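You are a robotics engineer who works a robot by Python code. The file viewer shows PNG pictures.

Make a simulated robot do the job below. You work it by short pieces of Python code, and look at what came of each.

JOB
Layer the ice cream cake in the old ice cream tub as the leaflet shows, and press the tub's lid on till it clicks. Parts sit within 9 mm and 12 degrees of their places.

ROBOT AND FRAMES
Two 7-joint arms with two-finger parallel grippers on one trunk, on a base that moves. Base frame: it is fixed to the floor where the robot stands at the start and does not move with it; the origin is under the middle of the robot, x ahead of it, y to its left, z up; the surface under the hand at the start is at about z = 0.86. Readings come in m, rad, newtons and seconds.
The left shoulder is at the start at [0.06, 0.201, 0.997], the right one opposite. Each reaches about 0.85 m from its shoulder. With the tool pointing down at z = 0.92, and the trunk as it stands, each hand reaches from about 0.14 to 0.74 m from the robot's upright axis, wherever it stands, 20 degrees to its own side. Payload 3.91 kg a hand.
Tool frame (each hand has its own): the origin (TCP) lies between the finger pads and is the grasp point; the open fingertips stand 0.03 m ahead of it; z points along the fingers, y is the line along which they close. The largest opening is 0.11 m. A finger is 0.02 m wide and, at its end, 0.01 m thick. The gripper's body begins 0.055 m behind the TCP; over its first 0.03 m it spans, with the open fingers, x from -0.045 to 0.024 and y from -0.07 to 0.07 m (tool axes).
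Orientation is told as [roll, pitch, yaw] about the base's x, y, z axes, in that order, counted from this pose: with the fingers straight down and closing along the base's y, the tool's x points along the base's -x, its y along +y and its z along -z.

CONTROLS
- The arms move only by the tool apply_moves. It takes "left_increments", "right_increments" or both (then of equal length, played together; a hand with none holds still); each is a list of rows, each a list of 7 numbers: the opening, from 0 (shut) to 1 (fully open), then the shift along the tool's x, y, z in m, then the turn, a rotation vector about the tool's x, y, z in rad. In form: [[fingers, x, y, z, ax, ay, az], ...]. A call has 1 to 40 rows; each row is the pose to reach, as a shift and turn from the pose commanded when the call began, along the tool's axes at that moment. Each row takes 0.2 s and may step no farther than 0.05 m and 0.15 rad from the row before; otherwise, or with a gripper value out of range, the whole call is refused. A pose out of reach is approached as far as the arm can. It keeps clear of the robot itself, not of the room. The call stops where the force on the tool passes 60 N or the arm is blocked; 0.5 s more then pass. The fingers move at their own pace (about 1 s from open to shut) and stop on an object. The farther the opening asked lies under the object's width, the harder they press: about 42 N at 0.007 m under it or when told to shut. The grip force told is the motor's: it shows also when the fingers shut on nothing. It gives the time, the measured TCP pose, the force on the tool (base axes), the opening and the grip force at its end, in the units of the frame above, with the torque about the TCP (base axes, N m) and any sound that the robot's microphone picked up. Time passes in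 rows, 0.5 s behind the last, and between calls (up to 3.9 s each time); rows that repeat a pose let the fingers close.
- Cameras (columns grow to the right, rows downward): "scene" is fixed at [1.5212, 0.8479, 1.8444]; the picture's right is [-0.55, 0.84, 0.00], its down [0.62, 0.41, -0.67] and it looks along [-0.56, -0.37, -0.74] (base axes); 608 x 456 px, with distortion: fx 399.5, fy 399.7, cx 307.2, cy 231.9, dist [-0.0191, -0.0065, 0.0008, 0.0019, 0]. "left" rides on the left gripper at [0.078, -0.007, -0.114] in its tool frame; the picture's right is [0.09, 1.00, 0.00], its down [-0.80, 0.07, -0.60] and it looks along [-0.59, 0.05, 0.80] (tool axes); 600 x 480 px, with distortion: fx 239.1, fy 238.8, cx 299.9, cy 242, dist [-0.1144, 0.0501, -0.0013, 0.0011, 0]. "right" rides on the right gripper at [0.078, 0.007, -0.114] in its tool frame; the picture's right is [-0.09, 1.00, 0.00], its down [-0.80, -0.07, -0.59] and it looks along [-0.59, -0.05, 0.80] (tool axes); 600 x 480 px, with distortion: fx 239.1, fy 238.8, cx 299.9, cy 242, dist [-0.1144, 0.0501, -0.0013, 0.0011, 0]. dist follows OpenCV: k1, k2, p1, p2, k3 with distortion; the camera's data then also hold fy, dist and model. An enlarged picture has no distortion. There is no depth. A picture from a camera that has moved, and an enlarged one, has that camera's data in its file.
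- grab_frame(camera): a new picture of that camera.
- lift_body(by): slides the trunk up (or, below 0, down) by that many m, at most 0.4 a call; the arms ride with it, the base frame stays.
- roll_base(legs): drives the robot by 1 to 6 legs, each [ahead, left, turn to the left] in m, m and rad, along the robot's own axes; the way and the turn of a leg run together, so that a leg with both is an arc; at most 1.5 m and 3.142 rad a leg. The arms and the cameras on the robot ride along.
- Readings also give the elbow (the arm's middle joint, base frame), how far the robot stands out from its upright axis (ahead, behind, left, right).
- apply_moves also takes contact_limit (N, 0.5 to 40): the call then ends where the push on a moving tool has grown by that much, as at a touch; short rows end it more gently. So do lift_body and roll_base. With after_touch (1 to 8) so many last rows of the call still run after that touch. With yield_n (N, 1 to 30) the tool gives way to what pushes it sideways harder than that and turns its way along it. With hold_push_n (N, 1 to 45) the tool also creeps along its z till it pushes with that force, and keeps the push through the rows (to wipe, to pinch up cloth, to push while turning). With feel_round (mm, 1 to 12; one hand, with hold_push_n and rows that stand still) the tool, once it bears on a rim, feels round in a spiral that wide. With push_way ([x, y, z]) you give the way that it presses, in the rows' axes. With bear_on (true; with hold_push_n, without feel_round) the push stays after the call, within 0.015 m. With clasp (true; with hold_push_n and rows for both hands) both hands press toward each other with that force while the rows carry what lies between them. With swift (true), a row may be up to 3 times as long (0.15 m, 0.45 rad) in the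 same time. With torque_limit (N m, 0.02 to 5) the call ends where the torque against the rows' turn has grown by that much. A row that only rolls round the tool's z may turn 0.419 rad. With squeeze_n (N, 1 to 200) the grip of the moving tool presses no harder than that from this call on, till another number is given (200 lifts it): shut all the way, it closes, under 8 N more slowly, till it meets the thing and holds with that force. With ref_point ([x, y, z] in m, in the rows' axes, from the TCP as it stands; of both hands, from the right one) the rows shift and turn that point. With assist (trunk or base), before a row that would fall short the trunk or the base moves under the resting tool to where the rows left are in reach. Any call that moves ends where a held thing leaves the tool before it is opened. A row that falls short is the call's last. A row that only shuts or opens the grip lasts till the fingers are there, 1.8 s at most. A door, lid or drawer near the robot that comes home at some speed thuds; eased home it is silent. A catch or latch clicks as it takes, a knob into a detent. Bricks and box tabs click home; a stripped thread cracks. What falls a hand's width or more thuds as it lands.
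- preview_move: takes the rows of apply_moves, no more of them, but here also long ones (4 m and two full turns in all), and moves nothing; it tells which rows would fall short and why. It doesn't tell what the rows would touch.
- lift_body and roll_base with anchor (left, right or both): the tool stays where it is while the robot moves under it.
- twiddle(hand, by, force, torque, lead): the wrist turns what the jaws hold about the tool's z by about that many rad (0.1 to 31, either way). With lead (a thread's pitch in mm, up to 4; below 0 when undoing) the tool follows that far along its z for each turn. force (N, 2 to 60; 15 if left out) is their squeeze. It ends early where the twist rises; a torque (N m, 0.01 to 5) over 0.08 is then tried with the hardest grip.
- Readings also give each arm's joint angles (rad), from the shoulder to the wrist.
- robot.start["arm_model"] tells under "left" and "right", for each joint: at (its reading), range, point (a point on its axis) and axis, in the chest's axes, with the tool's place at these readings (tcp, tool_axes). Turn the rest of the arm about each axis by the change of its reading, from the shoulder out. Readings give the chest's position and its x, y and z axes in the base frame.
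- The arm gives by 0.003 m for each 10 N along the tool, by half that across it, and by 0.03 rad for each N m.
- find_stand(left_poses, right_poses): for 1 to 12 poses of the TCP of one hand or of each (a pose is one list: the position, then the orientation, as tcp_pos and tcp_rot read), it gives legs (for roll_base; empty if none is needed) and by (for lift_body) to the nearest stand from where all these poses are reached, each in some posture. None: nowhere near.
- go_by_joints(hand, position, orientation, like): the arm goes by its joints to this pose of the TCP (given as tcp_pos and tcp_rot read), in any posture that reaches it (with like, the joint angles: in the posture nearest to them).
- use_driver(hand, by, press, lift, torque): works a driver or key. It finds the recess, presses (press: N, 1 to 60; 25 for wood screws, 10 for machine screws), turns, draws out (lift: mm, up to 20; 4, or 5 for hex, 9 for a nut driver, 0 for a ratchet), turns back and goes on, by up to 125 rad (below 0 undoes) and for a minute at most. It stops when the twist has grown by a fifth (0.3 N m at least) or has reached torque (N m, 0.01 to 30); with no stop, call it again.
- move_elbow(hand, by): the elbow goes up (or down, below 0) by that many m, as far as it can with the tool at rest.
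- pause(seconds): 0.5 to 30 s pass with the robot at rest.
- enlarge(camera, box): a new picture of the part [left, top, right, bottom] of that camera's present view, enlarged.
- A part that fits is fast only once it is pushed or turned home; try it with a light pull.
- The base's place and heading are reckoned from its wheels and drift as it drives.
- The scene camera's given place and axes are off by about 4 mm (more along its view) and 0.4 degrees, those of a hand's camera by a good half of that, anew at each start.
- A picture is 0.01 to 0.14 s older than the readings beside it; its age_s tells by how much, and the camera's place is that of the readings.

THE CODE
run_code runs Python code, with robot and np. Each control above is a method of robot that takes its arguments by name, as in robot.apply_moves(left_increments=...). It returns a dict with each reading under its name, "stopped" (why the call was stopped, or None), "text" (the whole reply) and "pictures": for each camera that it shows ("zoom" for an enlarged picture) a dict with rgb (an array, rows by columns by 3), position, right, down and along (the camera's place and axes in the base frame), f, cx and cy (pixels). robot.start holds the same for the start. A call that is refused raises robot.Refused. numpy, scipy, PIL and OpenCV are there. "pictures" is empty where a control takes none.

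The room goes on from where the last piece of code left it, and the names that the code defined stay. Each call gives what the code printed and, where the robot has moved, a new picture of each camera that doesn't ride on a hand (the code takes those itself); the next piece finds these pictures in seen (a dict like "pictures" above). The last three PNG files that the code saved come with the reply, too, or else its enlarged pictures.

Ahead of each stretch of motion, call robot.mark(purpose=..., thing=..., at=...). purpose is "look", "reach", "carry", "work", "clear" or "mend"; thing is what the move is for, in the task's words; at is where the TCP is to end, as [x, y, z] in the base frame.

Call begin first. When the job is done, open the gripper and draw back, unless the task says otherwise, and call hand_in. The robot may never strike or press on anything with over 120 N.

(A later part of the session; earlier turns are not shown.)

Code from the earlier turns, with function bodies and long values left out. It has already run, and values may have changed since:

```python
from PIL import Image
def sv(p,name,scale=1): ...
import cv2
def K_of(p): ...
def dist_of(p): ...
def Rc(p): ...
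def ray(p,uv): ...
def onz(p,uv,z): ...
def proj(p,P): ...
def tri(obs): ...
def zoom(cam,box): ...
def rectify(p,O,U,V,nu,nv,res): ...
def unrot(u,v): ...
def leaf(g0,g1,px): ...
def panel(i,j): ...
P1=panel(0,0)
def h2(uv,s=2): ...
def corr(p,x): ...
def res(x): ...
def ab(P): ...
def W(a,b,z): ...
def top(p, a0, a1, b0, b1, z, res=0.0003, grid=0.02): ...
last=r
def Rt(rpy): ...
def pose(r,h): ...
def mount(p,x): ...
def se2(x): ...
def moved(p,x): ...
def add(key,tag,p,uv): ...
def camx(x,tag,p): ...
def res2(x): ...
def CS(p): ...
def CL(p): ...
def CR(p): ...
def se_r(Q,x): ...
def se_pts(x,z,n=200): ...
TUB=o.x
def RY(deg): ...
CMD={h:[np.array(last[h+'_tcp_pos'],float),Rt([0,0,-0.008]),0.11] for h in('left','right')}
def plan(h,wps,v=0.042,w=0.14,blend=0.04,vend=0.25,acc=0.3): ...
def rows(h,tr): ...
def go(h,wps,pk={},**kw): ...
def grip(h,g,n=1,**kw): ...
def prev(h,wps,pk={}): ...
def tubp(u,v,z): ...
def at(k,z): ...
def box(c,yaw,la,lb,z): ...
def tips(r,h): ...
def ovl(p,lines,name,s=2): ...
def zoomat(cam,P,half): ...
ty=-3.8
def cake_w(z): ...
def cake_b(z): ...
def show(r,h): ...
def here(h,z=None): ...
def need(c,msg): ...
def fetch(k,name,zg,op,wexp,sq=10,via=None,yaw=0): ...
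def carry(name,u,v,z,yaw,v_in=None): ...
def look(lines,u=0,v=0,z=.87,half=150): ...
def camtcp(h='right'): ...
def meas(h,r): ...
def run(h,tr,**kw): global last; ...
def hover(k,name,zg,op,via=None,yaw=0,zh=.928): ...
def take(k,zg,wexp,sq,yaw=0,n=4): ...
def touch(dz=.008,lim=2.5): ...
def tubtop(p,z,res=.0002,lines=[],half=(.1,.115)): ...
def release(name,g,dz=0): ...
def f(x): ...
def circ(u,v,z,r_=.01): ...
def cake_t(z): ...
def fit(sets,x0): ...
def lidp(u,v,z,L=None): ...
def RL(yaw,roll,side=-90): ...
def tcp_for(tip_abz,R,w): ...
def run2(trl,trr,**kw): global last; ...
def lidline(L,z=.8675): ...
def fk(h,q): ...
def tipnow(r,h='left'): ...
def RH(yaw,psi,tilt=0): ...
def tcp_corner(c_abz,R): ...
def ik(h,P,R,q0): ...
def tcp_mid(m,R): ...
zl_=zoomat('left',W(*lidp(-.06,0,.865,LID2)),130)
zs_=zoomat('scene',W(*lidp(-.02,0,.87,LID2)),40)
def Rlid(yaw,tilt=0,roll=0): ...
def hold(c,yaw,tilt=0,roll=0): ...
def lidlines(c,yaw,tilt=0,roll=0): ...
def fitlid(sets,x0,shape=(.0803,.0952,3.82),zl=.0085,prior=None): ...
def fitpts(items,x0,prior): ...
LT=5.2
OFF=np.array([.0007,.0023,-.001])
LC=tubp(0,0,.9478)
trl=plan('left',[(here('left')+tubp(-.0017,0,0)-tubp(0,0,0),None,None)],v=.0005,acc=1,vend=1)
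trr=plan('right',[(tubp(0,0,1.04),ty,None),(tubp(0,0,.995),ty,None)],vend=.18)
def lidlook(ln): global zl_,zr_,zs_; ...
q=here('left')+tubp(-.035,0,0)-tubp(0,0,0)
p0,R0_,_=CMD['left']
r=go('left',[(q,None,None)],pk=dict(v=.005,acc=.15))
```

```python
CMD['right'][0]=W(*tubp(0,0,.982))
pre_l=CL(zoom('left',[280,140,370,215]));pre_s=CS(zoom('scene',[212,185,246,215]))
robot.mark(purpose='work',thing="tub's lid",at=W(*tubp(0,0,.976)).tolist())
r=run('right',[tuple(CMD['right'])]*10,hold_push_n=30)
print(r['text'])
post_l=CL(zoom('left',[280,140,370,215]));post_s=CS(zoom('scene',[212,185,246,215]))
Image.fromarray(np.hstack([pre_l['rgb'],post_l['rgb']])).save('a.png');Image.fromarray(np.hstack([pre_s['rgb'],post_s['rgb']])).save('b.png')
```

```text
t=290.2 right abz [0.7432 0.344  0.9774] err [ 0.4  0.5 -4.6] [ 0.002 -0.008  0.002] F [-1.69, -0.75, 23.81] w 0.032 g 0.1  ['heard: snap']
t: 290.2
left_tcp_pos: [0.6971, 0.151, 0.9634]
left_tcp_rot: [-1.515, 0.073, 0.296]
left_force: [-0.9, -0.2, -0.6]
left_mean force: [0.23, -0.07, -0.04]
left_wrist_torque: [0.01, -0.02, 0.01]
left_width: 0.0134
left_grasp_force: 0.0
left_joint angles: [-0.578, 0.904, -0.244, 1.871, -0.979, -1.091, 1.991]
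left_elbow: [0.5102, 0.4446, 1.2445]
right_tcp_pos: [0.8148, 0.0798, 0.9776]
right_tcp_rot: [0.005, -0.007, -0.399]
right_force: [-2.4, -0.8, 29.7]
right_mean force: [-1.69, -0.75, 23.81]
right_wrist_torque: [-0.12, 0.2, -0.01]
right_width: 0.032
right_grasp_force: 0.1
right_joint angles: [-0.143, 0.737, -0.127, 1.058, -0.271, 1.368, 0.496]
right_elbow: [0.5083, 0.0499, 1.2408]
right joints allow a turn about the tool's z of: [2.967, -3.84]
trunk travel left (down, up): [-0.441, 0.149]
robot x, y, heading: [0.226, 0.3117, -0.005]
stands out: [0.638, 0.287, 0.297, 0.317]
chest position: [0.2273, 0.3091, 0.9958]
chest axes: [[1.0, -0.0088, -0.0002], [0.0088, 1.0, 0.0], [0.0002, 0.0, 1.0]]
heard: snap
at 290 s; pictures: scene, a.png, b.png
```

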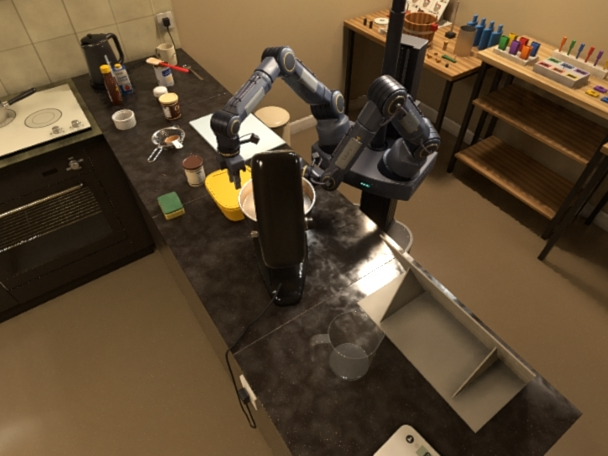

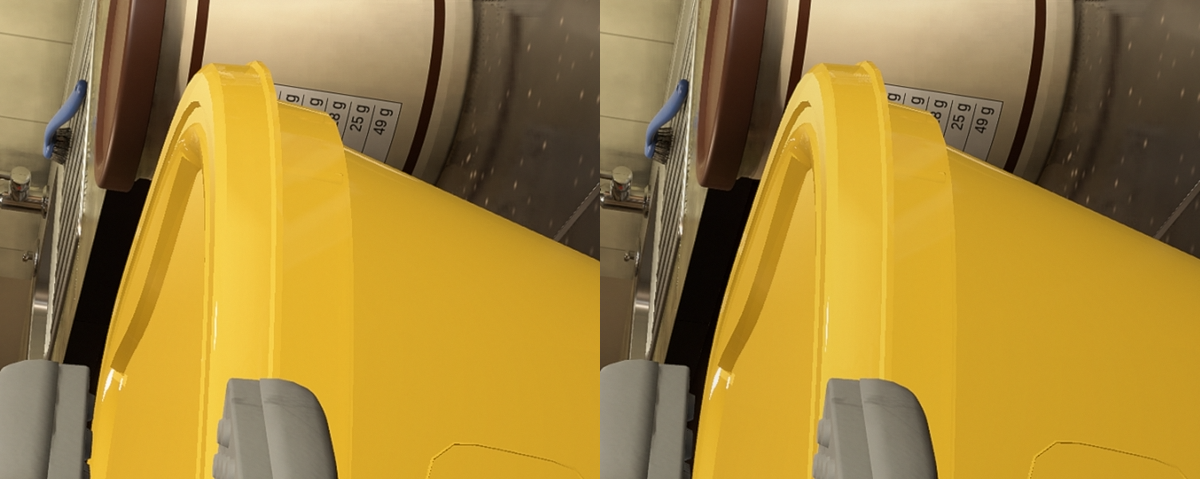

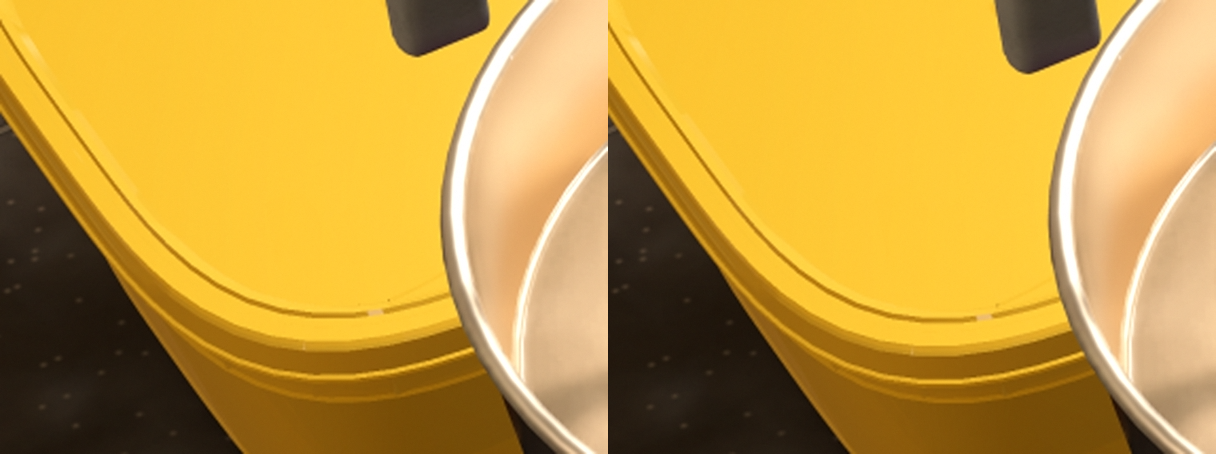

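```python
CMD['right'][0]=W(*tubp(0,0,.970))
robot.mark(purpose='clear',thing="tub's lid",at=W(*tubp(0,-.02,1.05)).tolist())
r=go('right',[(tubp(0,0,1.01),None,None),(tubp(0,-.02,1.05),None,None)])
rel_l=CL(zoom('left',[280,140,370,215]));rel_s=CS(zoom('scene',[212,185,246,215]))
Image.fromarray(np.vstack([np.hstack([p['rgb'][:450,:600] for p in(pre_l,post_l,rel_l)]),np.hstack([p['rgb'][:450,:600] for p in(pre_s,post_s,rel_s)])])).save('a.png')
ln=lidlines(tubp(0,0,.9375),ty,0)[:1]
zr_=zoomat('right',W(*tubp(-.01,0,.945)),150);zs_=zoomat('scene',W(*tubp(0,0,.93)),42)
ovl(zr_,ln,'b.png');ovl(zs_,ln,'c.png');
```

```text
t=291.7 right abz [0.742  0.3231 1.0427] err [ 0.5 -0.4 -7.3] [0.003 0.001 0.001] F [0.2, 0.5, 0.2] w 0.0321 g 0.1
at 292 s; pictures: scene, a.png, b.png, c.png
```

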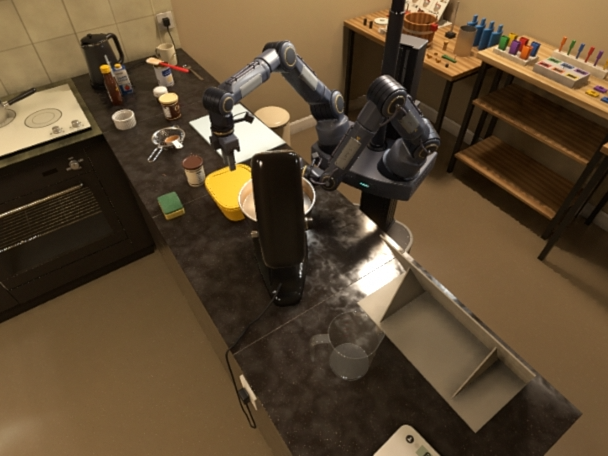

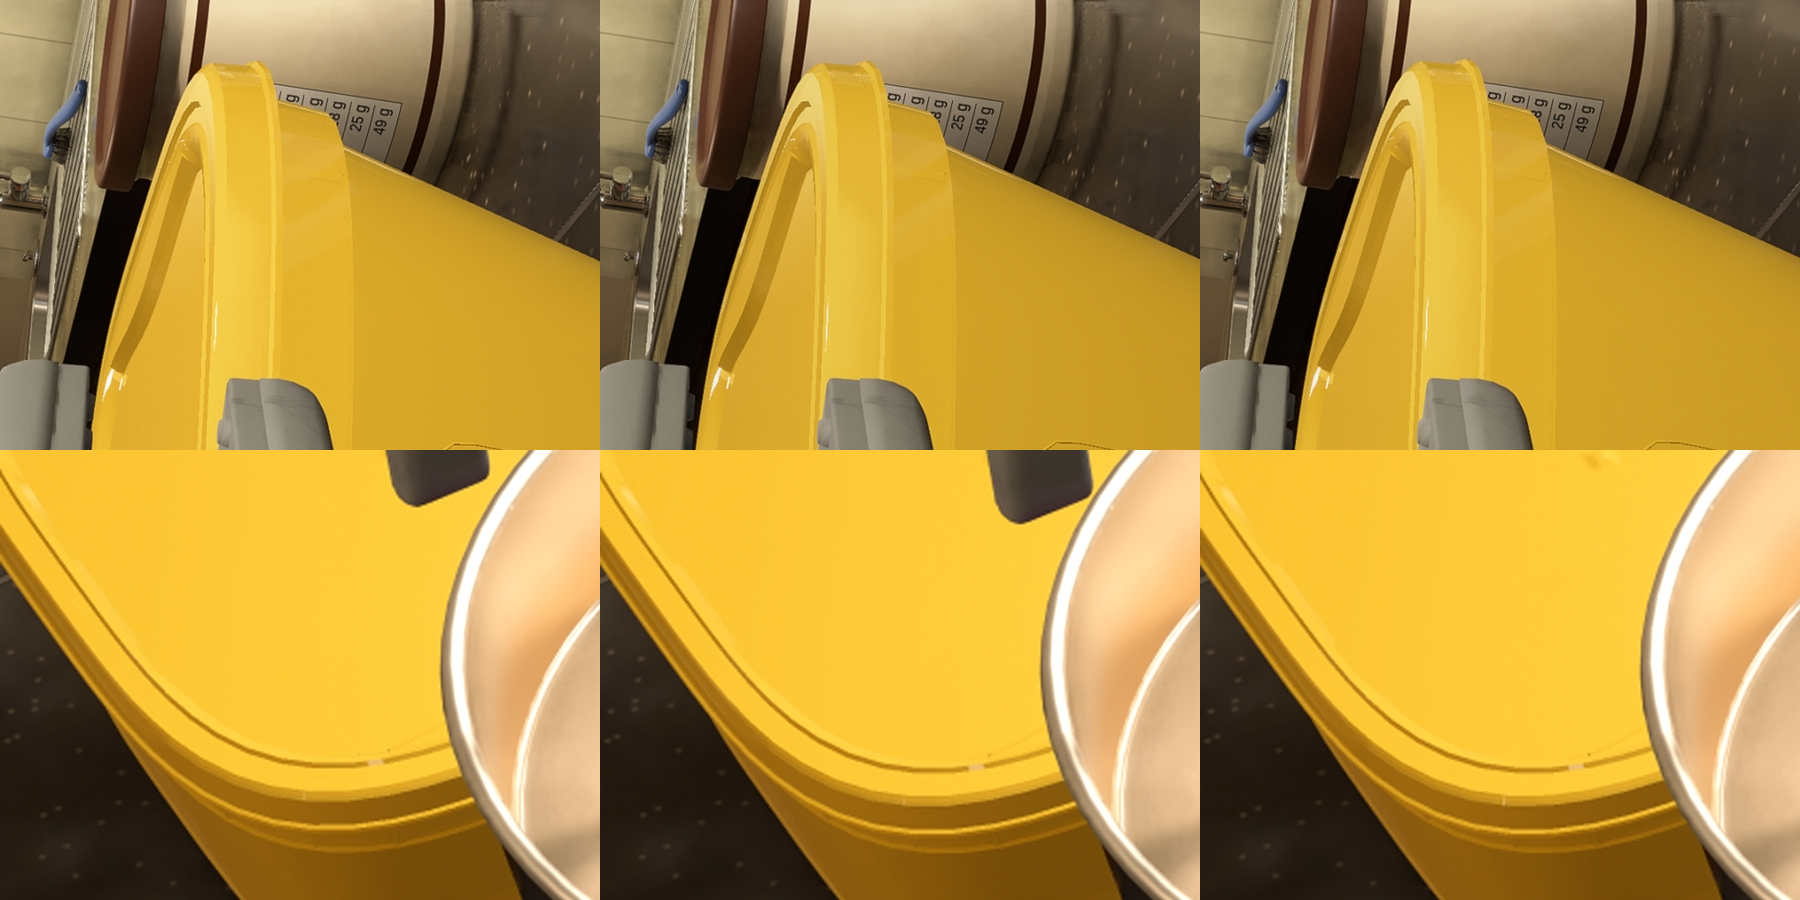

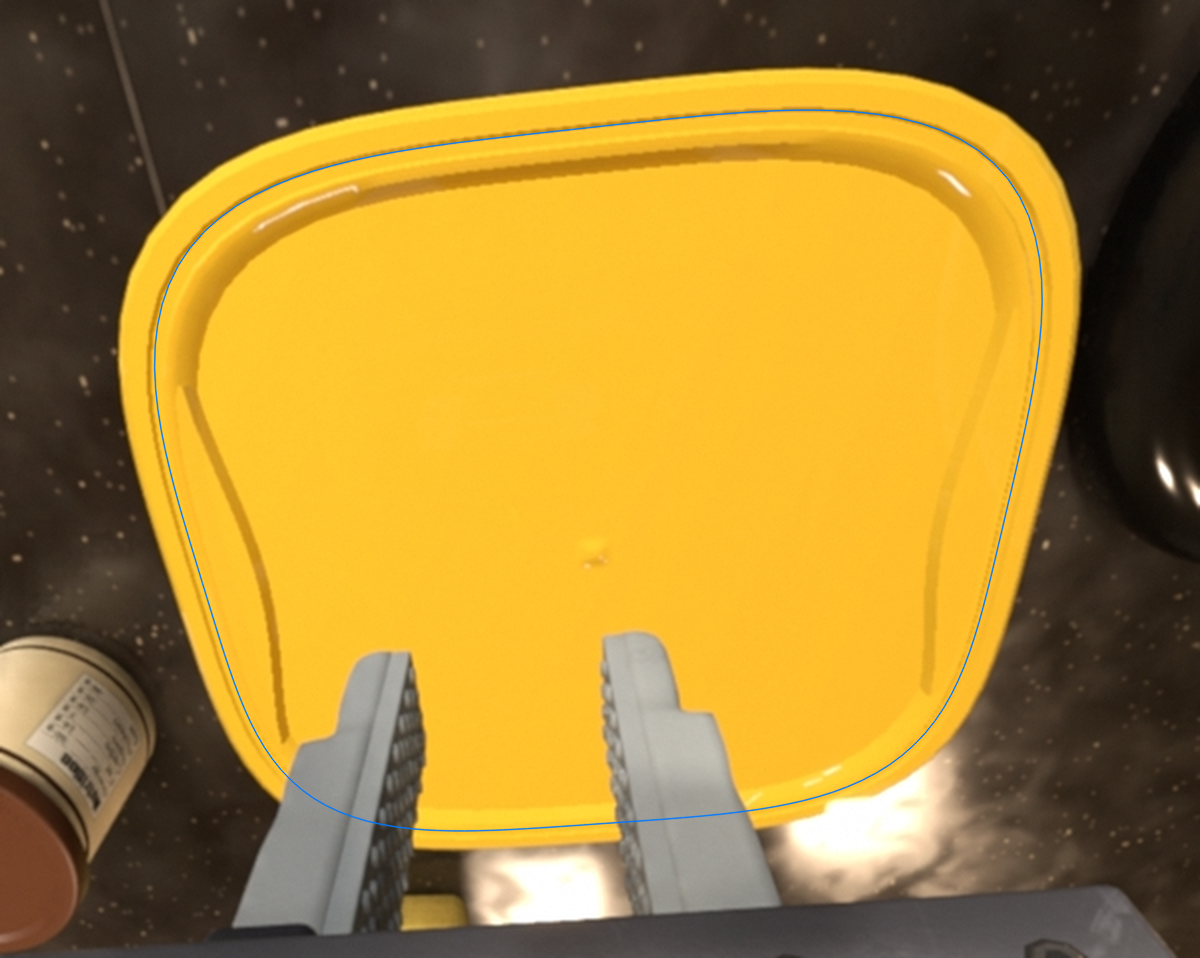

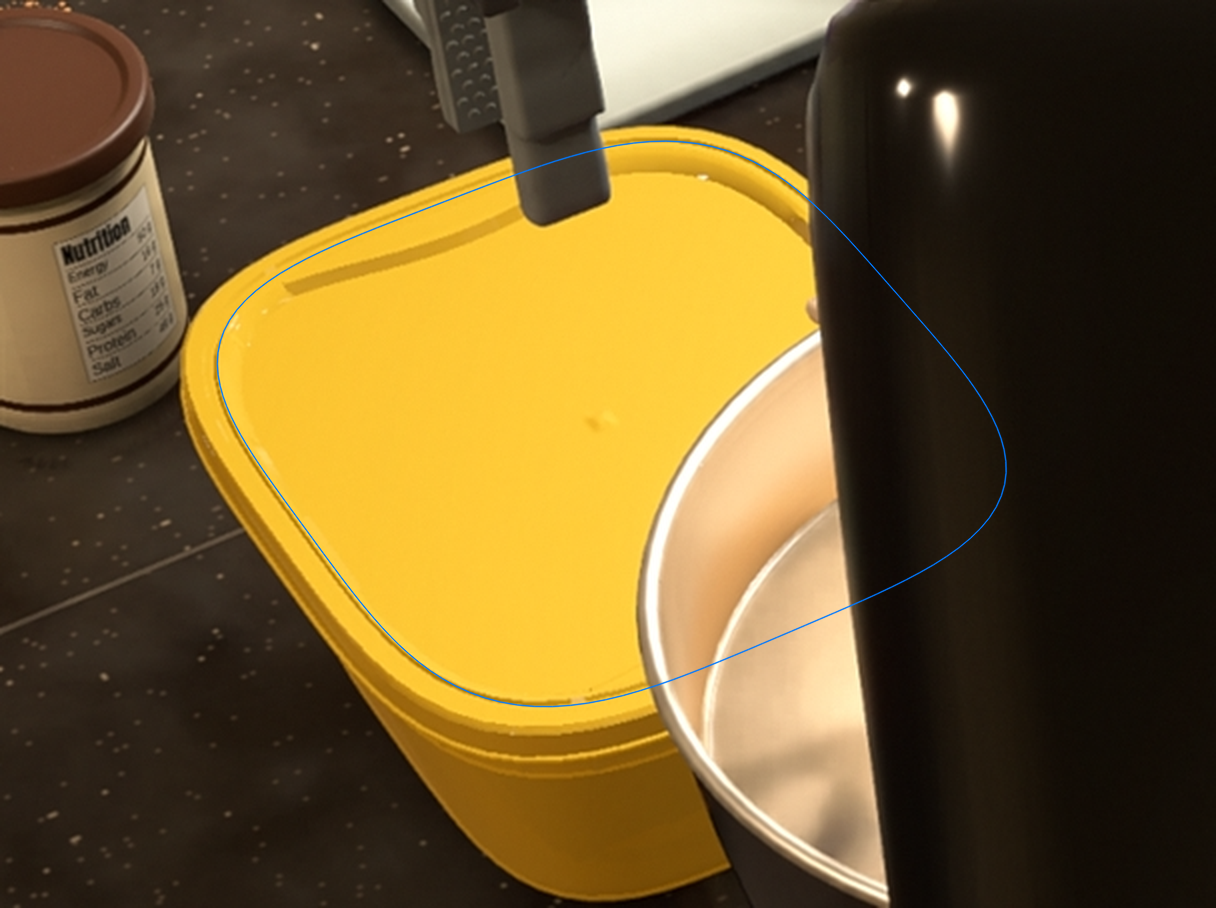

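```python
P8=leaf([1.13,2.03],[1.89,3.0],1200)
for nm,P in(('p1',P1),('p8',P8)):
    g=P.astype(float);m=((g[...,2]/(g[...,0]+1)<.55)|(g.sum(2)<250)).astype(np.uint8)
    n_,lab,stt,_=cv2.connectedComponentsWithStats(cv2.morphologyEx(m,cv2.MORPH_OPEN,np.ones((9,9))));i=1+np.argmax(stt[1:,4]);print(nm,stt[i])
Image.fromarray(P8[850:,550:1250]).resize((1400,2*(P8.shape[0]-850))).save('a.png')
Image.fromarray(P1[700:,400:1000]).resize((1200,2*(P1.shape[0]-700))).save('b.png')
```

```text
p1 [    92     74    944    829 579860]
p8 [    70     67   1194   1043 921236]
at 292 s; pictures: a.png, b.png
```

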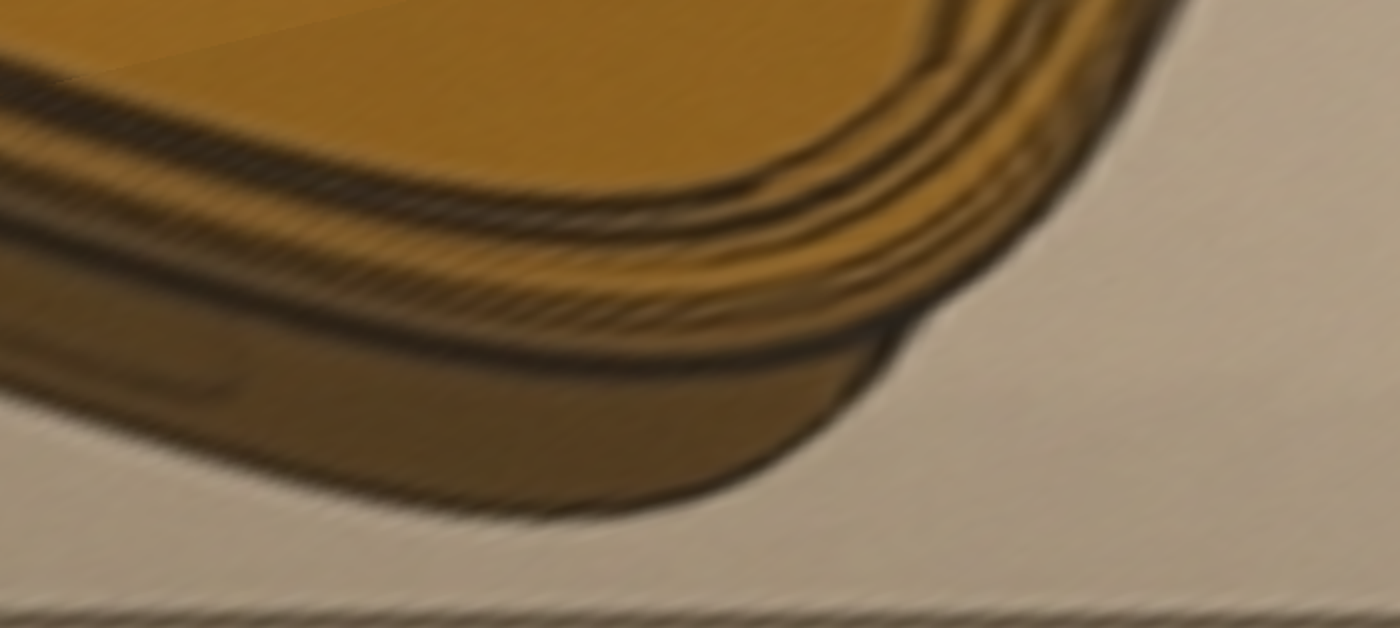

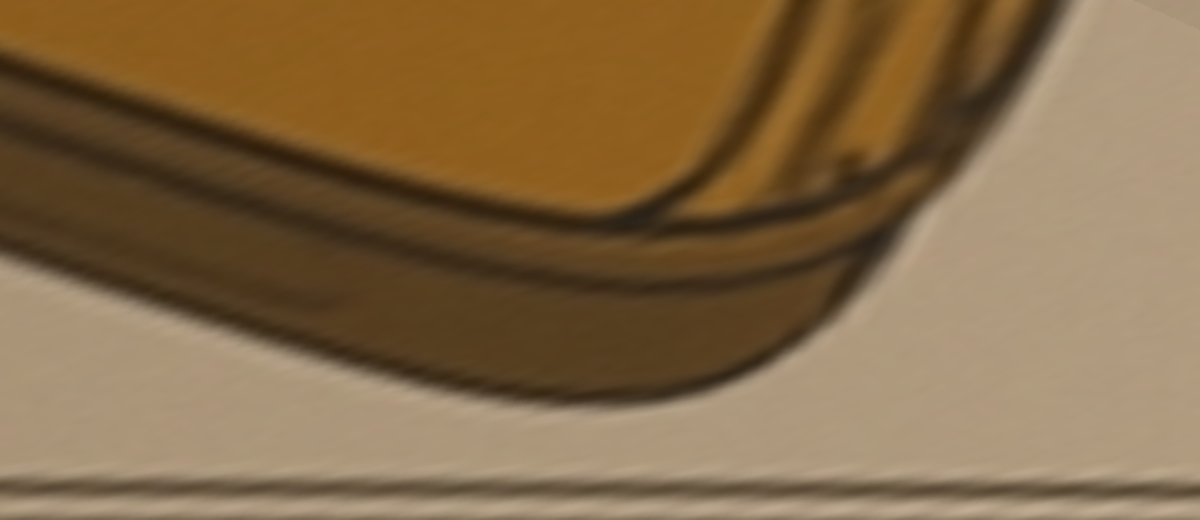

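```python
CMD['right'][0]=meas('right',last)
trl=plan('left',[((.46,.47,1.06),None,.11)],v=.03);trr=plan('right',[((.56,.16,1.12),None,.11)],v=.035)
n=max(len(trl),len(trr))
t_=robot.preview_move(left_increments=rows('left',trl+[trl[-1]]*(n-len(trl))),right_increments=rows('right',trr+[trr[-1]]*(n-len(trr))))['text'];print(t_);need('every row' in t_,'reach')
robot.mark(purpose='clear',thing='closed ice cream tub',at=W(.56,.16,1.12).tolist())
r=run2(trl,trr)
sv(zoom('scene',[90,70,420,320]),'a.png',2)
ovl(zoomat('scene',W(*tubp(0,0,.93)),42),lidlines(tubp(0,0,.9375),ty,0)[:1],'b.png',1);
```

```text
every row is in reach
t=294.5 left abz [0.4616 0.4693 1.0594] err [ 1.6 -0.7 -0.6] [0.003 0.005 0.002] F [0.1, 0.6, -0.3] w 0.1103 g 0.1  
t=294.5 right abz [0.5601 0.1576 1.1192] err [ 0.1 -2.4 -0.8] [0.005 0.003 0.   ] F [-0.4, -0.6, -0.9] w 0.1092 g 0.1
at 295 s; pictures: scene, a.png, b.png
```

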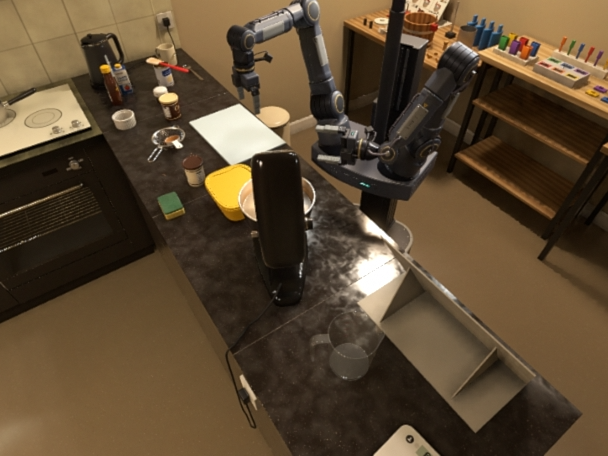

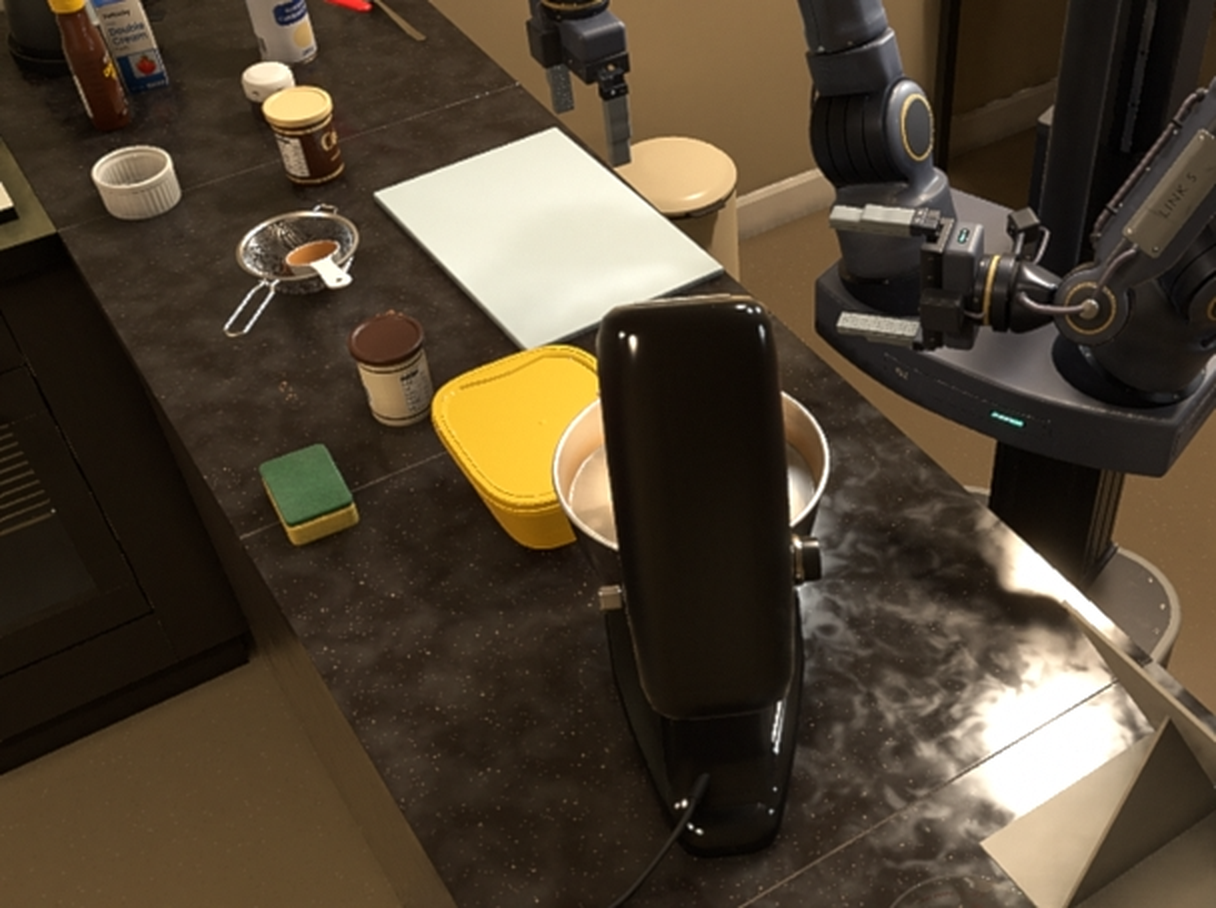

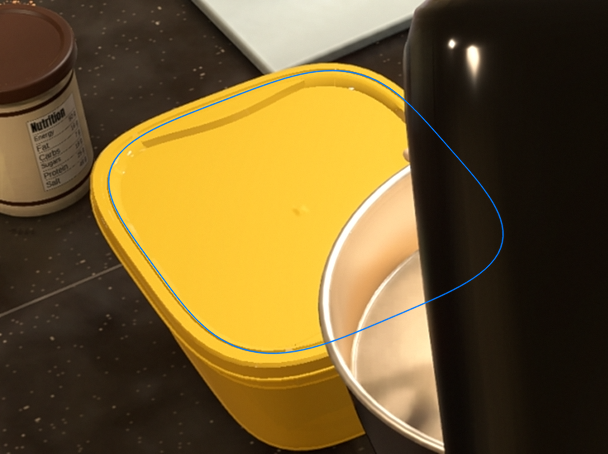

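Request:
hand_in()

```text
Handed in.
```

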